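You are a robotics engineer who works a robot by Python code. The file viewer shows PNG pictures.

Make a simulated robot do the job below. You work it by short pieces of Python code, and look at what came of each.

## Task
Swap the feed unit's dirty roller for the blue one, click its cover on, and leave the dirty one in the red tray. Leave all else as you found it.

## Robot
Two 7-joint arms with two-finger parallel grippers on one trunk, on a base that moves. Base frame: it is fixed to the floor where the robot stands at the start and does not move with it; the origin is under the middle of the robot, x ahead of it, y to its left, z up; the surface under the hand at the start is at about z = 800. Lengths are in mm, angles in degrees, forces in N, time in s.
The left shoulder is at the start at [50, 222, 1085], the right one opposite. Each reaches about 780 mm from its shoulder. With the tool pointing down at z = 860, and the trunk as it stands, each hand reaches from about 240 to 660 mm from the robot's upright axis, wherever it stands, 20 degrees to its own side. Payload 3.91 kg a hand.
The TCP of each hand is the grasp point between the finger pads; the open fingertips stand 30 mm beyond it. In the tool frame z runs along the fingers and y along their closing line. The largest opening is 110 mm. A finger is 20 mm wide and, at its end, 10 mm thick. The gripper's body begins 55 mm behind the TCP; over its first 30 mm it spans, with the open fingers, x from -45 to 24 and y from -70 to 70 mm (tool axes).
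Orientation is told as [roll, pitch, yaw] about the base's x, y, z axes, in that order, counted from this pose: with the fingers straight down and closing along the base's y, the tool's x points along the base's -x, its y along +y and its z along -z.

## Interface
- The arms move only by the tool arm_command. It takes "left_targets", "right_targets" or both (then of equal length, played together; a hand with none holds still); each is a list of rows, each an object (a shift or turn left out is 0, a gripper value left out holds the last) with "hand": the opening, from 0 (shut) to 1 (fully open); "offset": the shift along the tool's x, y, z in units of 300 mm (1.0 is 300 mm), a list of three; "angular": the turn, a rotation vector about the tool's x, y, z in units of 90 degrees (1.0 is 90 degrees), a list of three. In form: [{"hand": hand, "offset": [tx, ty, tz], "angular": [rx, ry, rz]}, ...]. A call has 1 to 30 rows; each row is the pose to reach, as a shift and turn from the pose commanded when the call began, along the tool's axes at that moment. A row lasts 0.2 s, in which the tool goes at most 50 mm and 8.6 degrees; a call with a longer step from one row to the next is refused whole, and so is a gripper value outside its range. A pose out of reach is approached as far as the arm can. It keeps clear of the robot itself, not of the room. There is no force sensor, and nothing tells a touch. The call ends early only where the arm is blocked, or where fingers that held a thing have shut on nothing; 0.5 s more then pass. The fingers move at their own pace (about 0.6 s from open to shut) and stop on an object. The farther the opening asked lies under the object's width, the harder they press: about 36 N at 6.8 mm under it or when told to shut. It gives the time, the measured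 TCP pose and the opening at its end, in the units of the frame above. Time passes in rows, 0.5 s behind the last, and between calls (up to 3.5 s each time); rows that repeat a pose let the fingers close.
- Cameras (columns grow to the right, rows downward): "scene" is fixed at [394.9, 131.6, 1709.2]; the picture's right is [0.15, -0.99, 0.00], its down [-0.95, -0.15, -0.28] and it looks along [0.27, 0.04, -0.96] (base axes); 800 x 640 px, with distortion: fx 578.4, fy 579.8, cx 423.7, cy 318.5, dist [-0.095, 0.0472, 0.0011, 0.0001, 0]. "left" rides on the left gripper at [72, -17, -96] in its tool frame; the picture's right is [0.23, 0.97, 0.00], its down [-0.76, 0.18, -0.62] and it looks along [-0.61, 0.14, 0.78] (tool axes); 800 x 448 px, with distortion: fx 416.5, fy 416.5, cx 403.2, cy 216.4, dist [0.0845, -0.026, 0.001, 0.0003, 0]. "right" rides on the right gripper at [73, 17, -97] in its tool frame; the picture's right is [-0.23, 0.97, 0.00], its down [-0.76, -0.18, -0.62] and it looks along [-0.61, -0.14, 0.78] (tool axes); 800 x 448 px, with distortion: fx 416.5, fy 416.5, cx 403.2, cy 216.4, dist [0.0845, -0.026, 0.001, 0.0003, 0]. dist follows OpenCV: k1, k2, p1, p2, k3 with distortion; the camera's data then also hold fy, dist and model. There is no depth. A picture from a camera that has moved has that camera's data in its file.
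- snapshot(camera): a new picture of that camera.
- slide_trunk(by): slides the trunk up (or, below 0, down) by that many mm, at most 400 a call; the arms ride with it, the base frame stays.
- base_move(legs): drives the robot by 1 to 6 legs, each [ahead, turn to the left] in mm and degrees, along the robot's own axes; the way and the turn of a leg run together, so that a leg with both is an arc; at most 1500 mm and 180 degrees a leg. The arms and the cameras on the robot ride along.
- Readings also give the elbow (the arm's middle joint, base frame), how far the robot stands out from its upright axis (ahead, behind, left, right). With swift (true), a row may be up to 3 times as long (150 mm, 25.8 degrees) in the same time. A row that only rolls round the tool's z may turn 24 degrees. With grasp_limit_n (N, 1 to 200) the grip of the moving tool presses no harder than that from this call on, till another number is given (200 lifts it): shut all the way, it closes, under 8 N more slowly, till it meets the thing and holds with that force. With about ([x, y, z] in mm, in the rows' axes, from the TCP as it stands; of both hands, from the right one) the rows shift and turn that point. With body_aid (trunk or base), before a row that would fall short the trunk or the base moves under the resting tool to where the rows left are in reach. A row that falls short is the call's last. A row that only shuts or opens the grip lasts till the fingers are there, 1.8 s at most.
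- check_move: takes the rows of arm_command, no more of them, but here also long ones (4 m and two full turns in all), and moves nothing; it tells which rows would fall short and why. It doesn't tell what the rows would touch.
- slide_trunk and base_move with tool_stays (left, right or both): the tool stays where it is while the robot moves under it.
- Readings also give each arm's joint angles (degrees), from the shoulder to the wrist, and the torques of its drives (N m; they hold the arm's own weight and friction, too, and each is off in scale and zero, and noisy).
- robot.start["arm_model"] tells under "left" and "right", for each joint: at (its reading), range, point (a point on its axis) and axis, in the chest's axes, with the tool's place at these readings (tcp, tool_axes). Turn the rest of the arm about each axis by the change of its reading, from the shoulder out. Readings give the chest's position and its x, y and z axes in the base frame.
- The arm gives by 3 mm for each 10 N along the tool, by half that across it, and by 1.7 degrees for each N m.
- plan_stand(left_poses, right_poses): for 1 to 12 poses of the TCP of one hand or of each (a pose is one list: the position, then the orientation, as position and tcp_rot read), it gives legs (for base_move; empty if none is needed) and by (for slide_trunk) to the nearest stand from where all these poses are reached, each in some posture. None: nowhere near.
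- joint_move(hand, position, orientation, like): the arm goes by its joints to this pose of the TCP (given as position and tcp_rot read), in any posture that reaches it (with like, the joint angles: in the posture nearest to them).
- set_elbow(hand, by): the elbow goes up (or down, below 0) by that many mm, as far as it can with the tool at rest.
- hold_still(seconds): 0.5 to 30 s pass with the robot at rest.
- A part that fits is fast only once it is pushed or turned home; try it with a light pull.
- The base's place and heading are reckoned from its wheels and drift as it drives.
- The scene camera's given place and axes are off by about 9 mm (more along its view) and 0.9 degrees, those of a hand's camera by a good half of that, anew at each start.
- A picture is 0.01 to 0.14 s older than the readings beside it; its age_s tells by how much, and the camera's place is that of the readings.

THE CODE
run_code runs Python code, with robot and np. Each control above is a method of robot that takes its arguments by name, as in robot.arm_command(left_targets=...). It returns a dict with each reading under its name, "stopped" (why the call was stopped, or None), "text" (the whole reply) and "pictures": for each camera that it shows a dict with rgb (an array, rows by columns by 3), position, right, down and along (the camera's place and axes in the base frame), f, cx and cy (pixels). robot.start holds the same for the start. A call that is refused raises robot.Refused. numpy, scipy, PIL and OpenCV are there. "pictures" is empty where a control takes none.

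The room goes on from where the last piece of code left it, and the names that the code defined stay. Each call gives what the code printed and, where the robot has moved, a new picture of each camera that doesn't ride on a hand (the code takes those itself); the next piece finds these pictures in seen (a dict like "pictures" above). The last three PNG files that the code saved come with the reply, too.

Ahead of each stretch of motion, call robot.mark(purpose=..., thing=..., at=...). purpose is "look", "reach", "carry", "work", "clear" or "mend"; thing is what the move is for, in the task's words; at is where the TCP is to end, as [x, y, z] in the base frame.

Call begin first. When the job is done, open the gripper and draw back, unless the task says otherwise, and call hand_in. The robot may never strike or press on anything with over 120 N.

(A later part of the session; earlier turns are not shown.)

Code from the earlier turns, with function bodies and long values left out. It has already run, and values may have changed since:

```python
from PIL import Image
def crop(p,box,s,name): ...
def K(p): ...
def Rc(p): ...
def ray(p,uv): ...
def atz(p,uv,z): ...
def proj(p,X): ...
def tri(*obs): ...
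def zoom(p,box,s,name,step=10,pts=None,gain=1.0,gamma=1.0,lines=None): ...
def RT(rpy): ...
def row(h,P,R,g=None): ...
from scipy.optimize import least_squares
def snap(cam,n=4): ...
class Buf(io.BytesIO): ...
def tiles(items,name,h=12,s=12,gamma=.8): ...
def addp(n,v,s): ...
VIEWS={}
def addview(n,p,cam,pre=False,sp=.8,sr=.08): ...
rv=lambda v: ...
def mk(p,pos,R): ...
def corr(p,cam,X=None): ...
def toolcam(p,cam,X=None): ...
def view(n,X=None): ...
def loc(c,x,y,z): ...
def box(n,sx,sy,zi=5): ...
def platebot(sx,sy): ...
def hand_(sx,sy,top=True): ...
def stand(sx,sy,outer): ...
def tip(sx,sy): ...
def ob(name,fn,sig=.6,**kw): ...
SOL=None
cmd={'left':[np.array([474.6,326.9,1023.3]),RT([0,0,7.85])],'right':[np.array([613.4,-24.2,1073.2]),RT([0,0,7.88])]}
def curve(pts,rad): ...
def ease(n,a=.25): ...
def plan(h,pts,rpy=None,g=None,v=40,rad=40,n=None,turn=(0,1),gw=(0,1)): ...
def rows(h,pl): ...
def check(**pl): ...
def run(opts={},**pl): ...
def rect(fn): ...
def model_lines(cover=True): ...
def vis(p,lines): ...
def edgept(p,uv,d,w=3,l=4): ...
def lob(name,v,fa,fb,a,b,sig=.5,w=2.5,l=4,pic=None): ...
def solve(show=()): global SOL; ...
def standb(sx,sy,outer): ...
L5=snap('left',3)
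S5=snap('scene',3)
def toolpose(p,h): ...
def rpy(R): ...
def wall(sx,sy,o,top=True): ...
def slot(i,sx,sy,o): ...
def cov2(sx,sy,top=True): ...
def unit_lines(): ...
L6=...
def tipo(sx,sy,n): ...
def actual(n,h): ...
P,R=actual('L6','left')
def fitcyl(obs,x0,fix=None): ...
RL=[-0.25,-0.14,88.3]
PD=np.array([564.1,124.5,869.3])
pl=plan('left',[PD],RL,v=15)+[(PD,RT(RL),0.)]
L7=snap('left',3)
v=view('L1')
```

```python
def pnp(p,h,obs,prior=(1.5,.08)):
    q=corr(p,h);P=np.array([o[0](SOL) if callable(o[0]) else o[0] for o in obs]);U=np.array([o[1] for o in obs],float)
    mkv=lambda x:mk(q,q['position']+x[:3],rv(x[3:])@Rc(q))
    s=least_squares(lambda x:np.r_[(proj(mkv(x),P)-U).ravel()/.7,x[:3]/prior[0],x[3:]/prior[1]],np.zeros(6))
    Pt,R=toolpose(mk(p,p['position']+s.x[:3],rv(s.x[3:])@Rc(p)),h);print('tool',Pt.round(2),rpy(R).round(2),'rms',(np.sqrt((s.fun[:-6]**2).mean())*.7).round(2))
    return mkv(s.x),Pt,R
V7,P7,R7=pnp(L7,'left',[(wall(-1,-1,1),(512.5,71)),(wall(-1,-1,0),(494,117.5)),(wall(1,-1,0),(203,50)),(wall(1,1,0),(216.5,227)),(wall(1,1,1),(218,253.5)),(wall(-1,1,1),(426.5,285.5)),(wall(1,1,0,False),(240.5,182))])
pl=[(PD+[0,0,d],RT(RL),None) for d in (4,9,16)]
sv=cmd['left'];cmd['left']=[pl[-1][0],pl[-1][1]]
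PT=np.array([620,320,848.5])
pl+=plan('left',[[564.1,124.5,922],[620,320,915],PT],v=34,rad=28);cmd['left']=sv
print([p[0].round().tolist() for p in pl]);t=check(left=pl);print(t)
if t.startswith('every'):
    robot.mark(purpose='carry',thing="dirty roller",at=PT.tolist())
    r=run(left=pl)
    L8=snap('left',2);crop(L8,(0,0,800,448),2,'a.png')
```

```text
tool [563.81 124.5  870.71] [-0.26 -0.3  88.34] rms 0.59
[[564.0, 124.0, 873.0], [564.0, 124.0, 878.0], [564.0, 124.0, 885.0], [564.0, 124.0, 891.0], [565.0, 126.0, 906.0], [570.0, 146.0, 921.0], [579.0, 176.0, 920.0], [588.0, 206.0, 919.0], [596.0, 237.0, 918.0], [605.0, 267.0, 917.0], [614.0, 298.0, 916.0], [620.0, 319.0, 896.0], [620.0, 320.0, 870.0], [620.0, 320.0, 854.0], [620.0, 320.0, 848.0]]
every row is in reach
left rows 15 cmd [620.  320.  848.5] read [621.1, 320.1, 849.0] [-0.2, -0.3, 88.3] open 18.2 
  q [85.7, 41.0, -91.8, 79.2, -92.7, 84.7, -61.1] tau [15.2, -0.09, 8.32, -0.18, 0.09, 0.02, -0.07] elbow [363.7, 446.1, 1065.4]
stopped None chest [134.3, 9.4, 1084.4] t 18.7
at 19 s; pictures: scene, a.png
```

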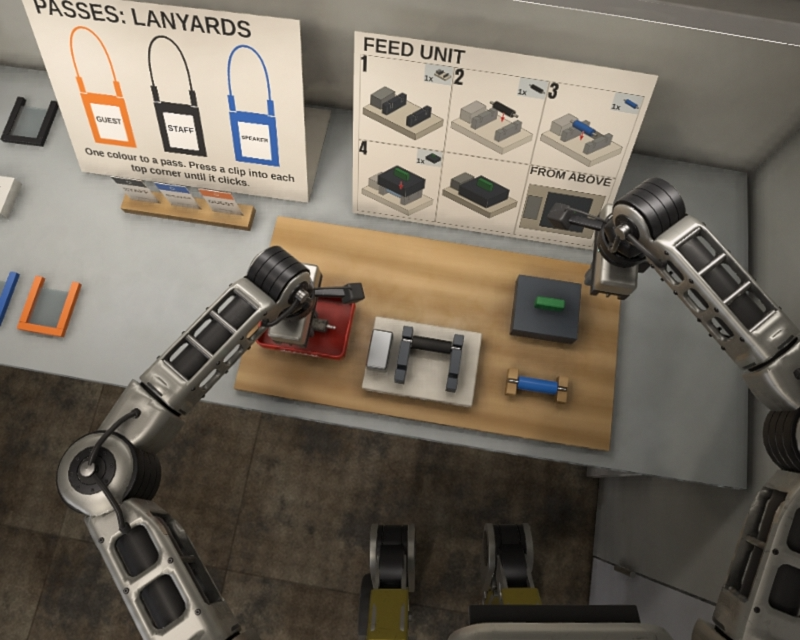

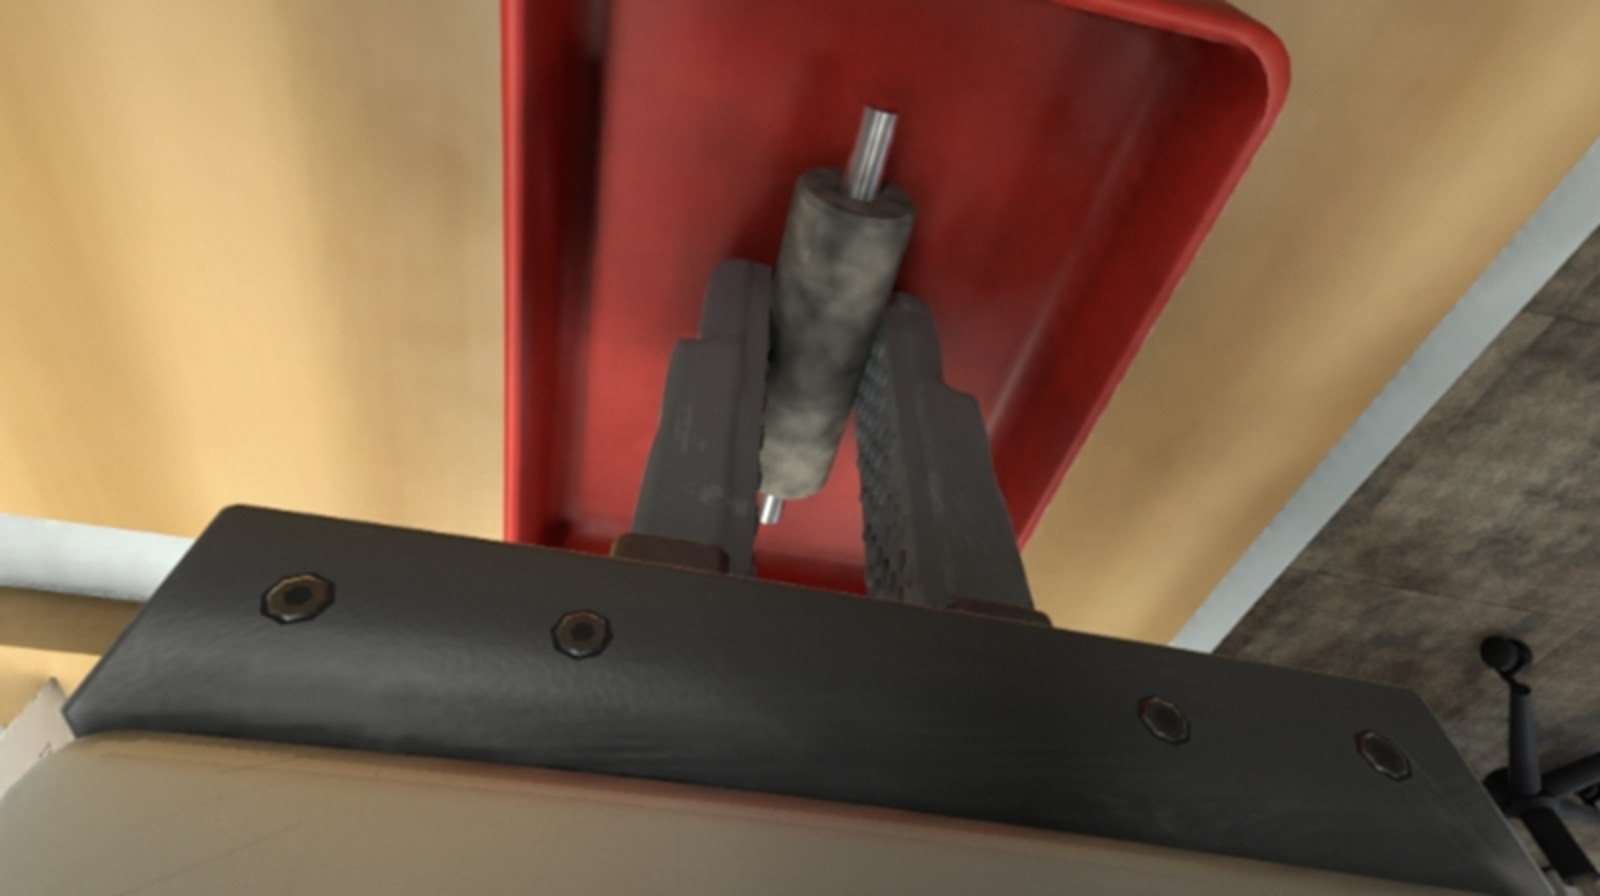

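```python
PB=np.array([572.4,-45.4,846.3])
p1=[(PT+[0,0,-2],RT(RL),None),(PT+[0,0,-2],RT(RL),36.)]
sv=cmd['left'];cmd['left']=[p1[-1][0],p1[-1][1]]
p2=plan('left',[[620,320,922],[572.4,-45.4,922],[572.4,-45.4,880]],v=46,rad=35);cmd['left']=sv
print([p[0].round().tolist() for p in p2])
t=check(left=p1+p2+[(PB,RT(RL),None)]);print(t)
if t.startswith('every'):
    robot.mark(purpose='clear',thing="dirty roller",at=p1[-1][0].tolist())
    r=run(left=p1)
    robot.mark(purpose='reach',thing="blue roller",at=PB.tolist())
    r=run(left=p2)
    L9=snap('left',3);crop(L9,(0,0,800,448),2,'a.png')
    q=corr(L9,'left');zoom(q,(330,0,520,250),5,'b.png',step=10,lines=vis(q,model_lines(False)),gamma=.7)
```

```text
[[620.0, 320.0, 853.0], [620.0, 320.0, 871.0], [620.0, 318.0, 902.0], [615.0, 283.0, 922.0], [610.0, 240.0, 922.0], [604.0, 197.0, 922.0], [598.0, 154.0, 922.0], [593.0, 111.0, 922.0], [587.0, 68.0, 922.0], [582.0, 25.0, 922.0], [576.0, -19.0, 921.0], [573.0, -42.0, 904.0], [572.0, -45.0, 886.0], [572.0, -45.0, 880.0]]
every row is in reach
left rows 2 cmd [620.  320.  846.5] read [620.4, 320.7, 846.6] [-0.2, -0.3, 88.3] open 35.5 
  q [85.4, 40.9, -91.9, 79.1, -92.8, 84.5, -61.1] tau [15.36, 0.1, 8.04, 0.1, 0.04, 0.01, -0.01] elbow [361.4, 447.7, 1064.2]
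stopped None chest [134.3, 9.4, 1084.4] t 19.3
left rows 14 cmd [572.4 -45.4 880. ] read [573.0, -45.1, 881.2] [-0.1, -0.3, 88.3] open 35.5 
  q [89.3, -8.2, -91.8, 68.9, -90.3, 88.3, -22.5] tau [15.18, 0.23, 7.75, 0.07, -0.02, -0.04, 0.04] elbow [450.4, 212.6, 1081.2]
stopped None chest [134.3, 9.3, 1084.4] t 22.4
at 22 s; pictures: scene, a.png, b.png
```

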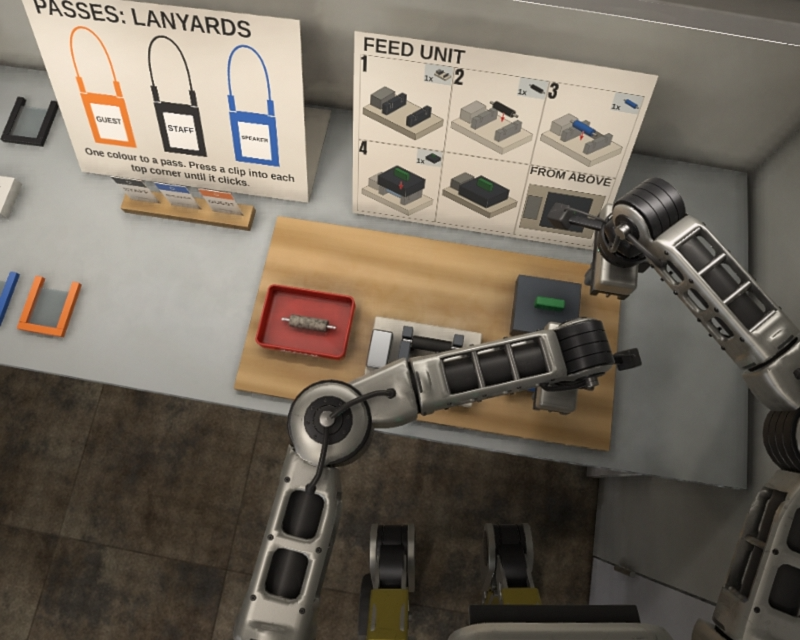

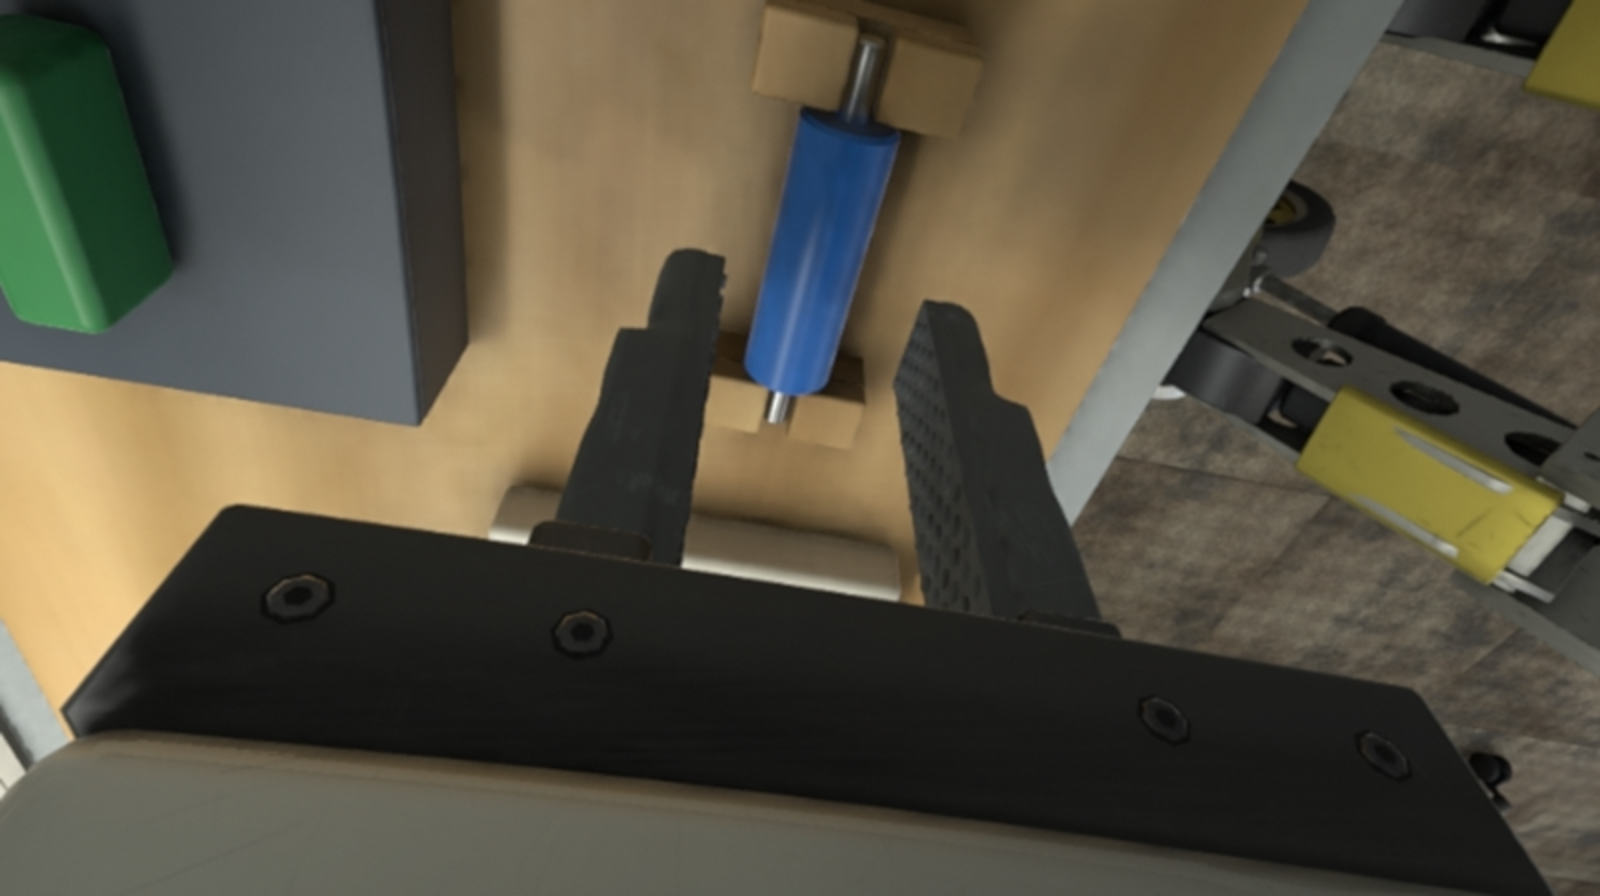

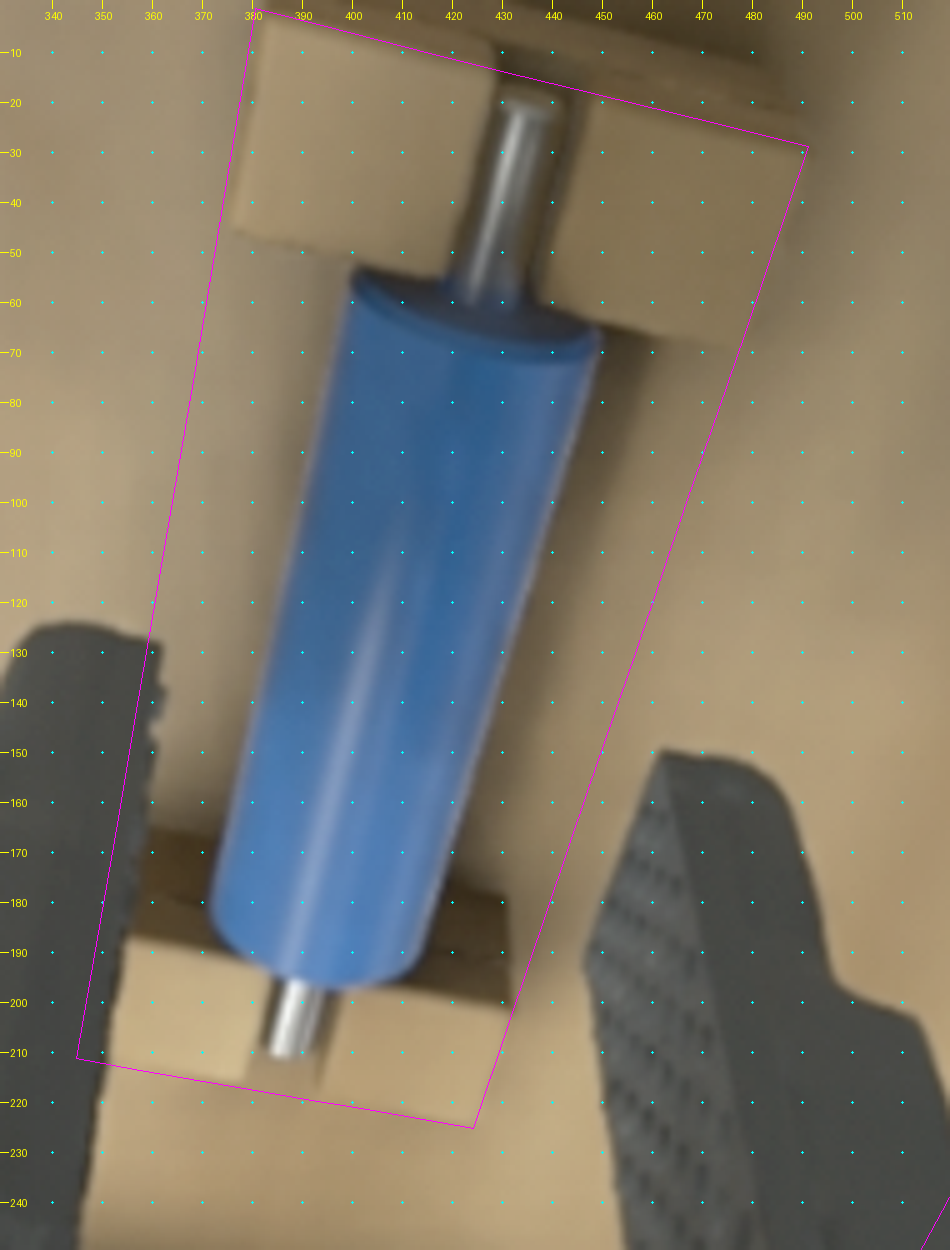

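```python
addview('L9',L9,'left')
for nm,fn,uv in [('sFRi',stand(1,-1,0),(375.5,46)),('sFRo',stand(1,-1,1),(382,2)),('sNRo',stand(-1,-1,1),(491.5,29)),('sNLi',stand(-1,1,0),(432.5,201.7)),('sNLo',stand(-1,1,1),(424.3,224.5)),('sbNLi',standb(-1,1,0),(431,178.7))]: ob(nm,fn,1,L9=uv)
lob('c2N','L9',cov2(-1,1,False),cov2(-1,-1,False),(227,15),(233.7,160));lob('c2L','L9',cov2(-1,1),cov2(1,1),(15,182.5),(195,211));ob('c2NL',cov2(-1,1),1,L9=(209,213));ob('c2bNL',cov2(-1,1,False),1,L9=(234.3,172))
solve(show=['m_left','cover','wall','stand','cov2','v_L9'])
P,R=actual('L9','left');print(P,rpy(R))
off=P-cmd['left'][0];print('off',off)
PB=np.array([SOL['stand'][0]+.1,SOL['stand'][1],846.6])-off;print(PB)
assert np.abs(PB-[572.4,-45.4,846]).max()<1.6
RB=[-0.25,0.05,88.55]
pl=plan('left',[PB],RB,g=30,v=15)+[(PB,RT(RB),25.),(PB,RT(RB),0.)]
r=run(left=pl)
L10=snap('left',3)
def side(ps,box,s,name,gamma=.7,step=10):
    ims=[]
    for p in ps:
        b=Buf();zoom(p,box,s,b,step=step,gamma=gamma);b.seek(0);ims.append(Image.open(b).copy())
    im=Image.new('RGB',(sum(i.width for i in ims),ims[0].height))
    for k,i in enumerate(ims): im.paste(i,(k*i.width,0))
    im.save(name)
side([L8,L10],(345,35,485,280),5,'a.png')
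```

```text
rms 0.44 0.55
  big t TL [ 0.1 -1.3]
m_left [ -0.81  -0.57 -11.92  -0.34  -0.05  -0.03] +- [0.3 0.6 0.9 0.1 0.1 0.1]
cover [586.33 123.64  -1.42  45.47  50.02 864.37 831.43] +- [0.4 0.4 0.1 0.1 0.1 1.  1. ]
stand [572.14 -45.33  -1.35  19.46  31.56  46.02 829.96] +- [0.5 0.5 0.2 0.1 0.2 0.2 1. ]
wall [585.9  123.92  -1.54  41.42  31.52  45.87 859.09] +- [0.4 0.4 0.1 0.2 0.1 0.2 1. ]
cov2 [694.55 -48.28  -1.  ] +- [0.5 0.5 0.2]
v_L9 [ 0.36 -0.17  0.73 -0.   -0.03  0.01] +- [0.5 0.6 0.6 0.1 0.1 0.1]
[572.58767765 -45.79284269 881.63574667] [-0.0767914  -0.41196358 88.24705092]
off [ 0.18767765 -0.39284269  1.63574667]
[572.0479338  -44.94187412 844.96425333]
left rows 6 cmd [572.  -44.9 845. ] read [572.2, -44.8, 845.1] [-0.2, 0.1, 88.8] open 18.4 
  q [85.8, -7.7, -94.3, 68.8, -92.7, 84.7, -22.3] tau [14.83, -0.57, 7.73, 0.04, 0.04, -0.01, -0.02] elbow [448.1, 214.6, 1061.1]
stopped None chest [134.3, 9.4, 1084.4] t 24.4
at 24 s; pictures: scene, a.png
```

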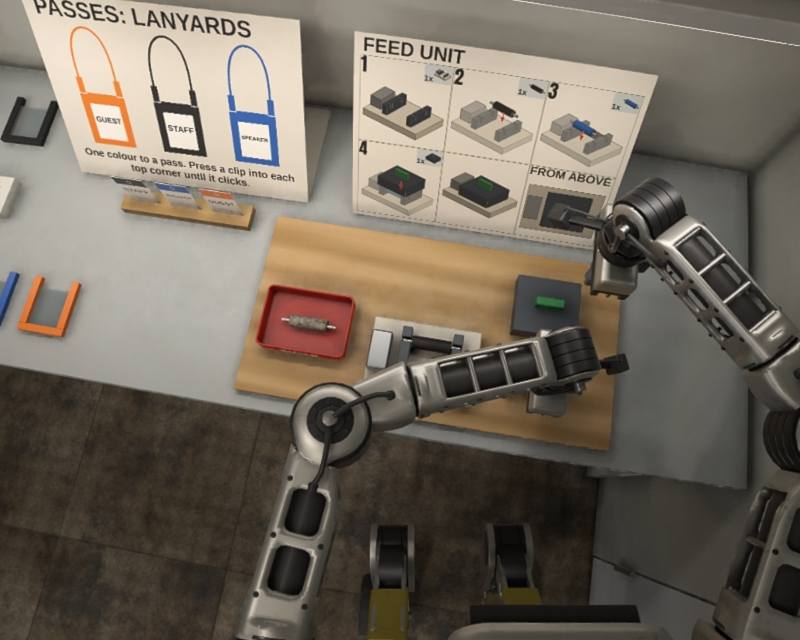

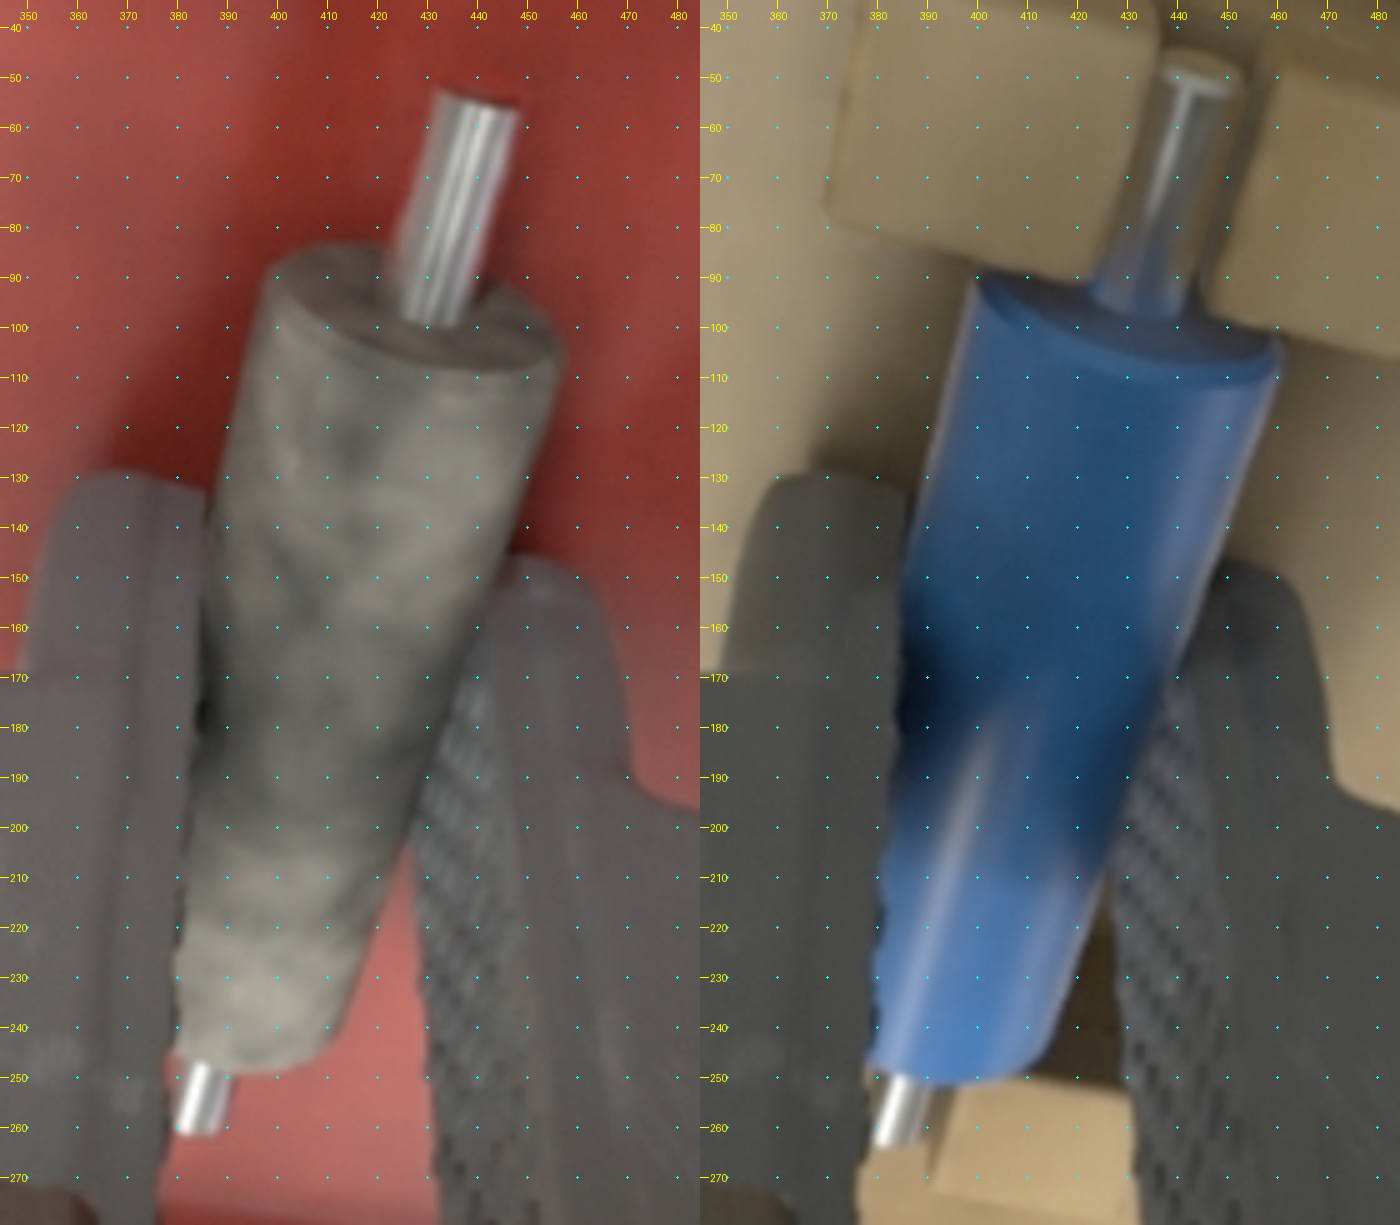

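```python
PH=np.array([563.9,124.5,892.]);RI=[-0.15,0.05,88.4]
pl=[(PB+[0,0,d],RT(RB),None) for d in (4,11)]
sv=cmd['left'];cmd['left']=[pl[-1][0],pl[-1][1]]
pl+=plan('left',[[PB[0],PB[1],914],[PH[0],PH[1],914],PH],RI,v=32,rad=28);cmd['left']=sv
print([p[0].round().tolist() for p in pl]);t=check(left=pl);print(t)
if t.startswith('every'):
    robot.mark(purpose='carry',thing="blue roller",at=[563.9,124.5,869])
    r=run(left=pl)
    L11=snap('left',3);crop(L11,(0,0,800,448),2,'a.png')
    q=corr(L11,'left');zoom(q,(215,0,520,290),4,'b.png',step=10,lines=vis(q,unit_lines()),gamma=.6)
    side([L10,L11],(345,25,485,280),5,'c.png')
```

```text
[[572.0, -45.0, 849.0], [572.0, -45.0, 856.0], [572.0, -45.0, 862.0], [572.0, -45.0, 880.0], [572.0, -37.0, 908.0], [570.0, -8.0, 914.0], [569.0, 22.0, 914.0], [567.0, 53.0, 914.0], [566.0, 83.0, 914.0], [564.0, 113.0, 911.0], [564.0, 124.0, 898.0], [564.0, 124.0, 892.0]]
every row is in reach
left rows 12 cmd [563.9 124.5 892. ] read [565.5, 123.1, 893.0] [-0.3, -0.1, 88.3] open 18.4 
  q [90.2, 23.3, -90.5, 94.9, -90.1, 89.6, -27.9] tau [14.98, 0.06, 8.42, -0.06, -0.01, -0.03, 0.0] elbow [418.0, 371.2, 1086.4]
stopped None chest [134.3, 9.4, 1084.4] t 27.3
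at 27 s; pictures: scene, a.png, b.png, c.png
```

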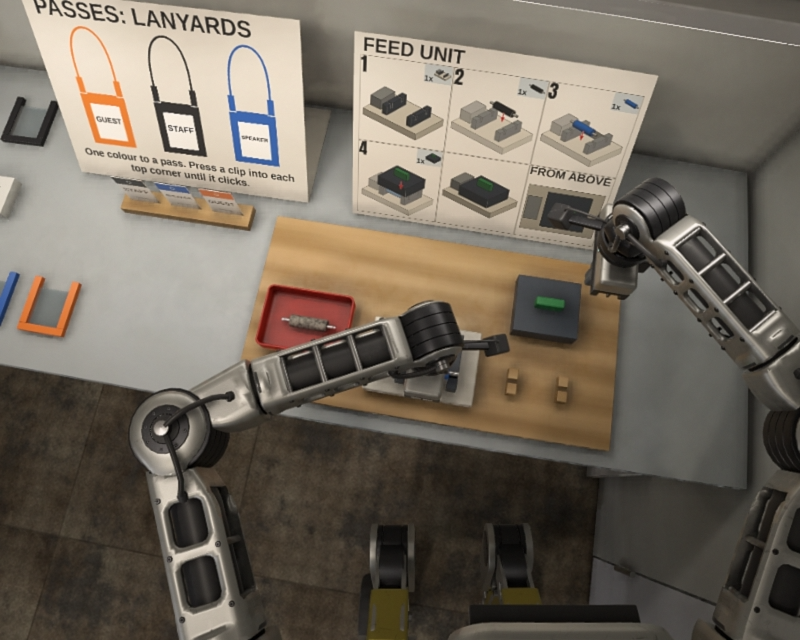

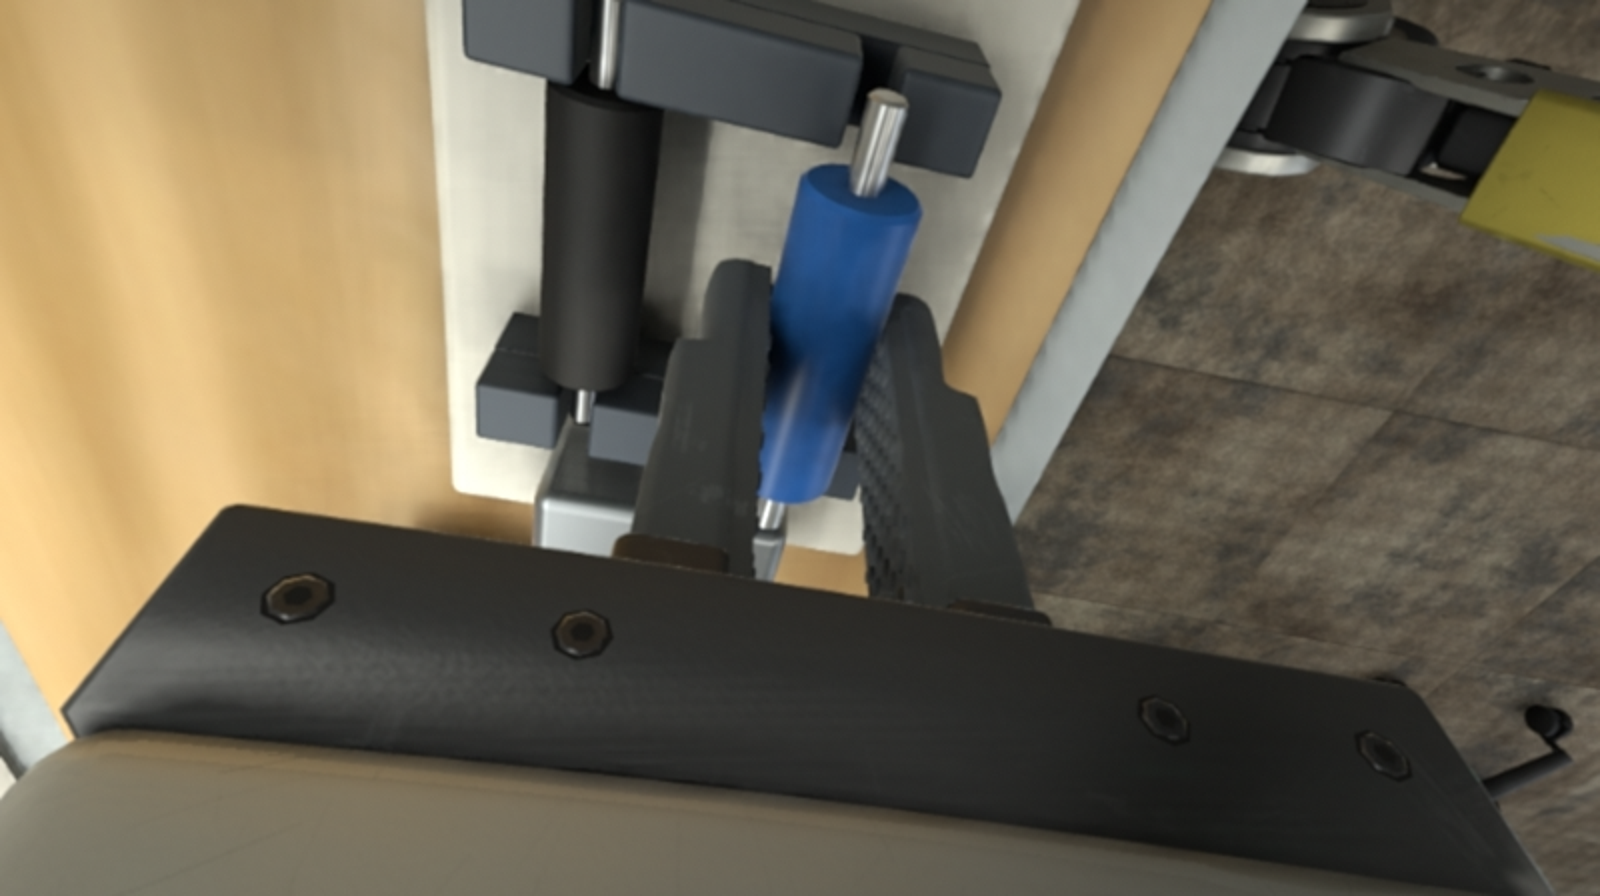

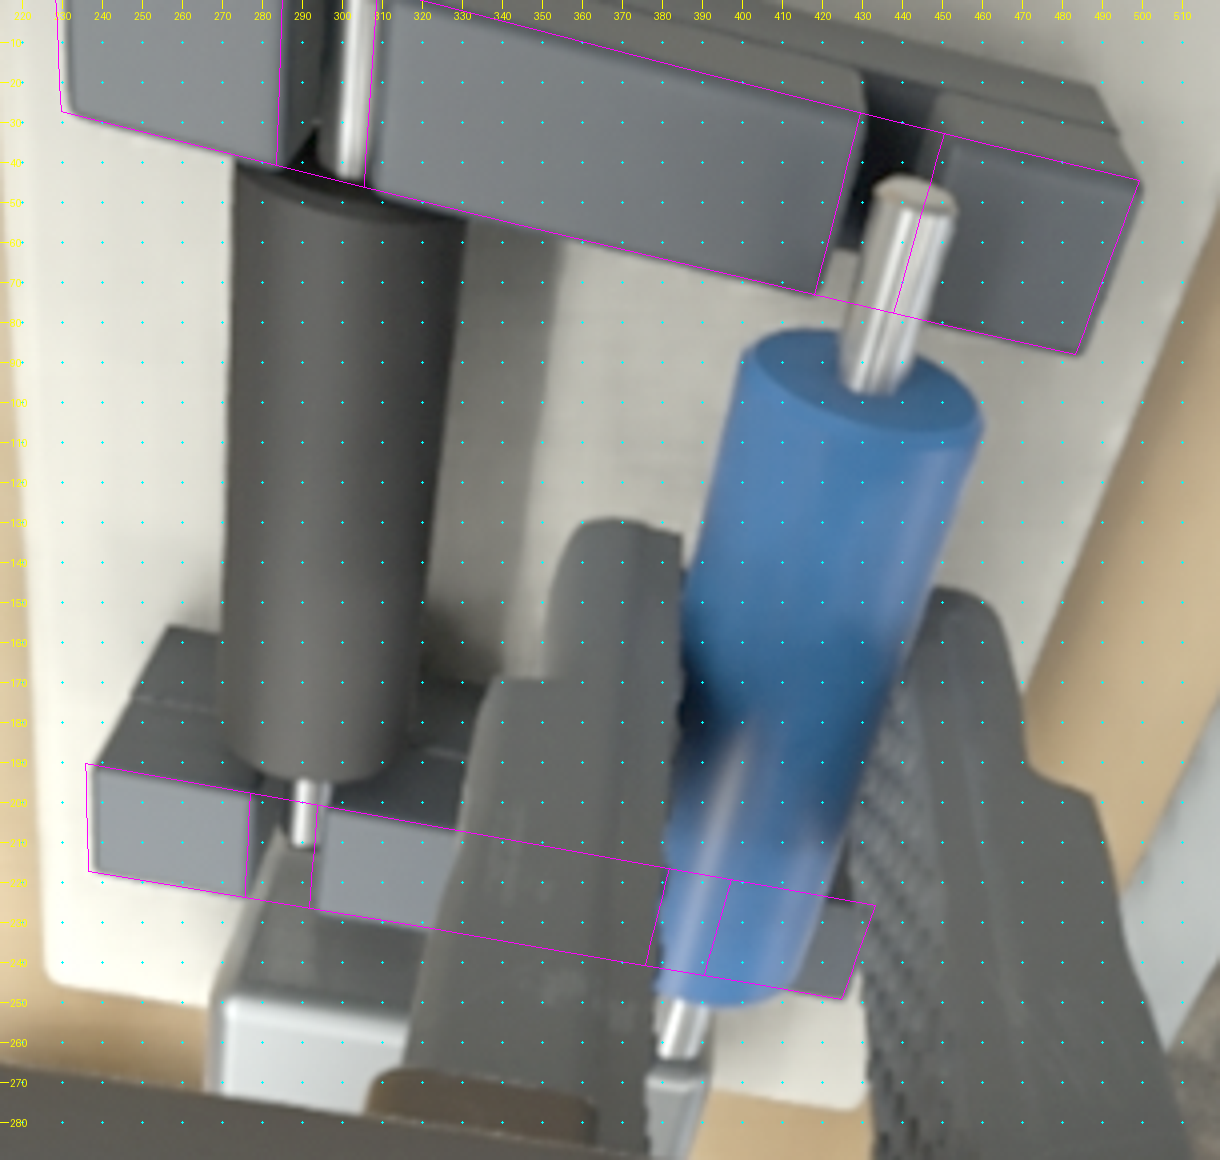

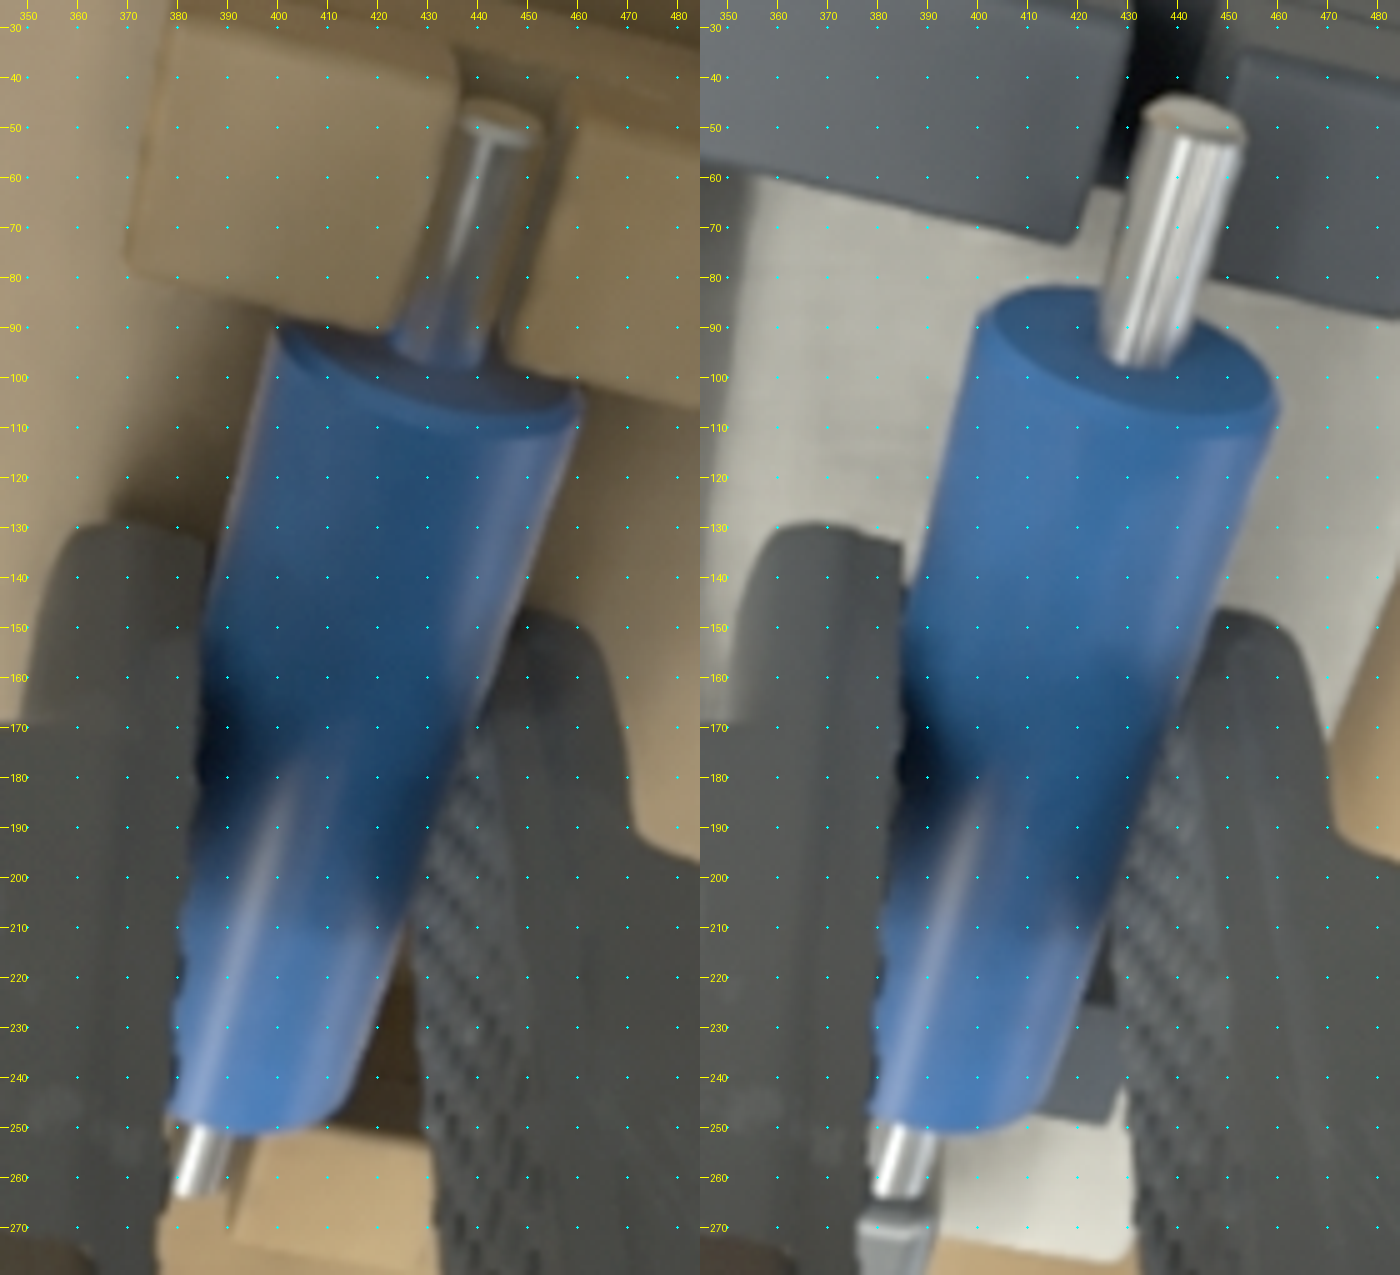

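```python
V11,P11,R11=pnp(L11,'left',[(wall(-1,-1,1),(500.7,45)),(wall(-1,-1,0),(485,89)),(wall(1,-1,0),(231.3,28)),(wall(1,1,0),(237.5,190.7)),(wall(1,1,1),(238,217.7)),(wall(-1,1,1),(425.8,249.7)),(wall(1,1,0,False),(256.5,155.3)),(slot(0,1,-1,0),(419.3,74.3)),(slot(0,1,-1,1),(431,28)),(slot(0,-1,-1,1),(452,33.3))])
zc=P11[2]-20.0
tow=lambda P:rv([0,0,-SOL['wall'][2]])@(P-[SOL['wall'][0],SOL['wall'][1],0])
print('slot x',SOL['slot'][0])
print('near pin end',tow(atz(V11,(443.3,48.3),zc)).round(2),'near face',tow(atz(V11,(430.3,95),zc)).round(2),'far pin end',tow(atz(V11,(384.3,264.5),zc+3)).round(2),'far face',tow(atz(V11,(394,251.3),zc+9.7)).round(2))
z7=849.1
print('dirty: near pin end',tow(atz(V7,(440,51.5),z7)).round(2),'near face',tow(atz(V7,(427.5,96.5),z7)).round(2),'far pin end',tow(atz(V7,(384.3,262),z7+3)).round(2),'far face',tow(atz(V7,(394,249.3),z7+9.7)).round(2))
```

```text
tool [564.24 124.6  892.66] [-0.2  -0.09 88.22] rms 0.26
slot x -21.95965871620915
near pin end [-21.86 -44.86 872.66] near face [-21.89 -30.69 872.66] far pin end [-22.1   42.91 875.66] far face [-23.23  28.34 882.36]
dirty: near pin end [-21.71 -43.4  849.1 ] near face [-21.73 -29.46 849.1 ] far pin end [-22.58  43.17 852.1 ] far face [-23.78  28.81 858.8 ]
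at 27 s; pictures: none, as the robot has not moved
```

```python
PI=np.array([563.95,125.4,866.8])
pl=[(np.array([PI[0],PI[1],z]),RT(RI),None) for z in (890,886,881,876,871.5,868.5,866.8)]
r=run(left=pl)
L12=snap('left',3)
side([L7,L12],(345,25,525,295),4,'c.png')
q=corr(L12,'left');zoom(q,(195,0,525,295),4,'b.png',step=10,lines=vis(q,unit_lines()),gamma=.6)
```

```text
left rows 7 cmd [564.  125.4 866.8] read [563.9, 126.2, 867.5] [-0.4, 0.0, 88.5] open 18.4 
  q [87.8, 23.6, -92.0, 95.1, -92.7, 87.1, -27.8] tau [13.28, 0.0, 7.67, 0.58, 0.25, 0.12, -0.07] elbow [414.7, 375.9, 1074.9]
stopped None chest [134.4, 9.4, 1084.5] t 29.0
at 29 s; pictures: scene, c.png, b.png
```

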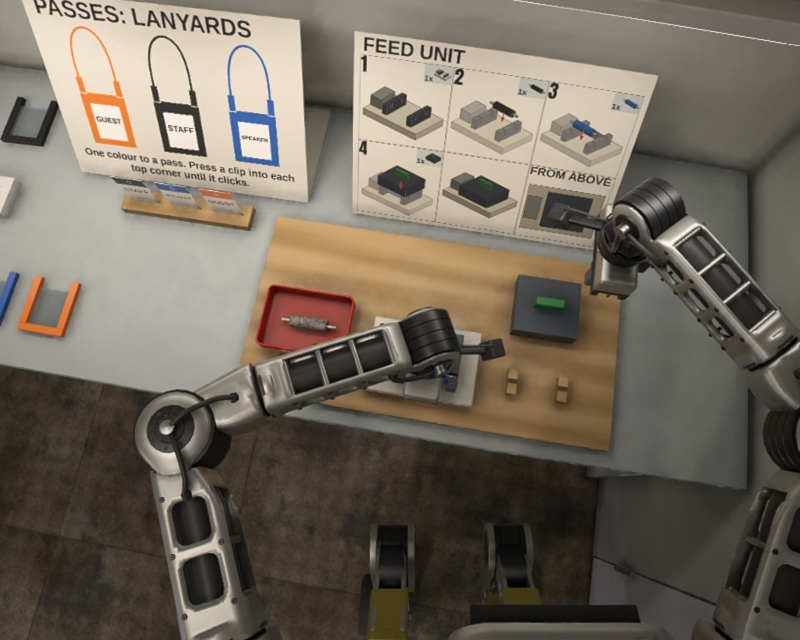

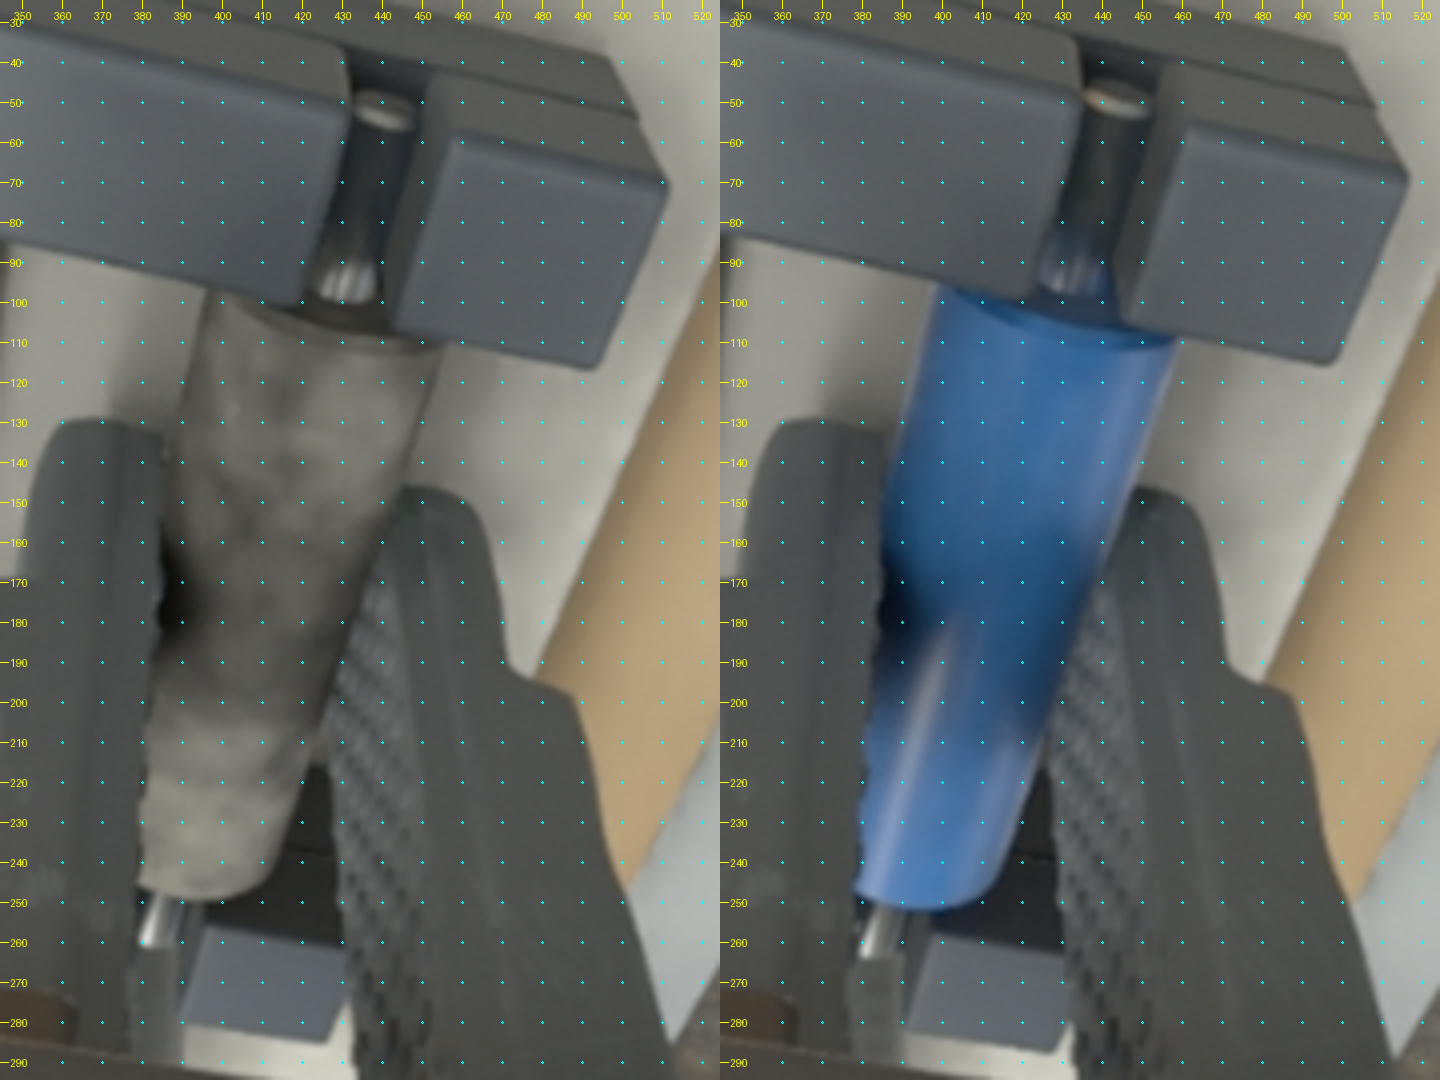

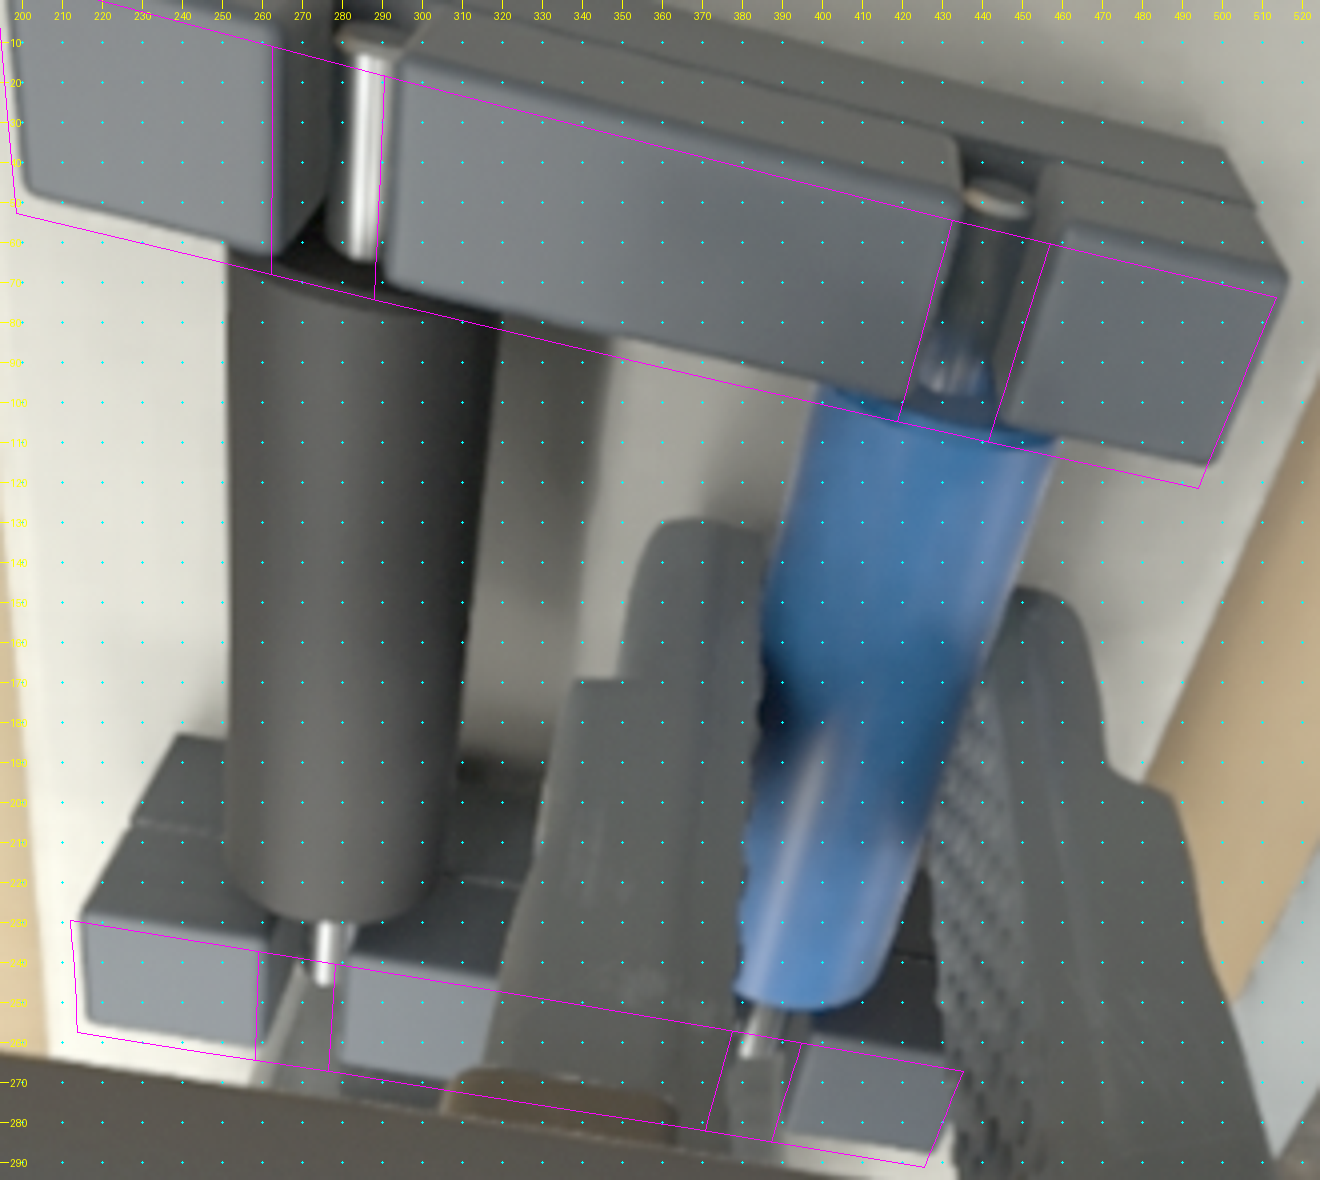

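```python
HOME_L=np.array([474.6,326.6,1023.4])
p1=[(PI+[0,0,1],RT(RI),None),(PI+[0,0,1],RT(RI),31.)]
sv=cmd['left'];cmd['left']=[p1[-1][0],p1[-1][1]]
p2=plan('left',[PI+[0,0,85],HOME_L],[0,0,7.86],v=42,rad=50,turn=(.14,1));cmd['left']=sv
pl=p1[1:]+p2
print([(p[0].round().tolist(),rpy(p[1])[2].round()) for p in pl[:8]]);t=check(left=pl);print(t)
if t.startswith('every'):
    robot.mark(purpose='clear',thing="blue roller",at=HOME_L.tolist())
    r=run(left=pl)
    L13=snap('left',3);S13=snap('scene',3)
    side([L5,L13],(0,0,170,175),4,'a.png');side([S5,S13],(380,310,480,405),7,'b.png')
```

```text
[([564.0, 125.0, 868.0], np.float64(88.0)), ([564.0, 125.0, 871.0], np.float64(88.0)), ([564.0, 125.0, 882.0], np.float64(88.0)), ([564.0, 125.0, 900.0], np.float64(88.0)), ([563.0, 128.0, 925.0], np.float64(84.0)), ([557.0, 140.0, 948.0], np.float64(75.0)), ([549.0, 160.0, 964.0], np.float64(67.0)), ([538.0, 183.0, 972.0], np.float64(59.0))]
every row is in reach
left rows 16 cmd [ 474.6  326.6 1023.4] read [476.6, 327.9, 1026.2] [-0.2, -0.1, 8.0] open 30.7 
  q [99.5, 61.6, -75.3, 112.2, -76.4, 109.1, -126.3] tau [10.16, -0.61, 7.3, -1.05, 0.0, 0.05, -0.06] elbow [274.5, 508.7, 1115.8]
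stopped None chest [135.8, 8.5, 1083.1] t 32.9
at 33 s; pictures: scene, a.png, b.png
```

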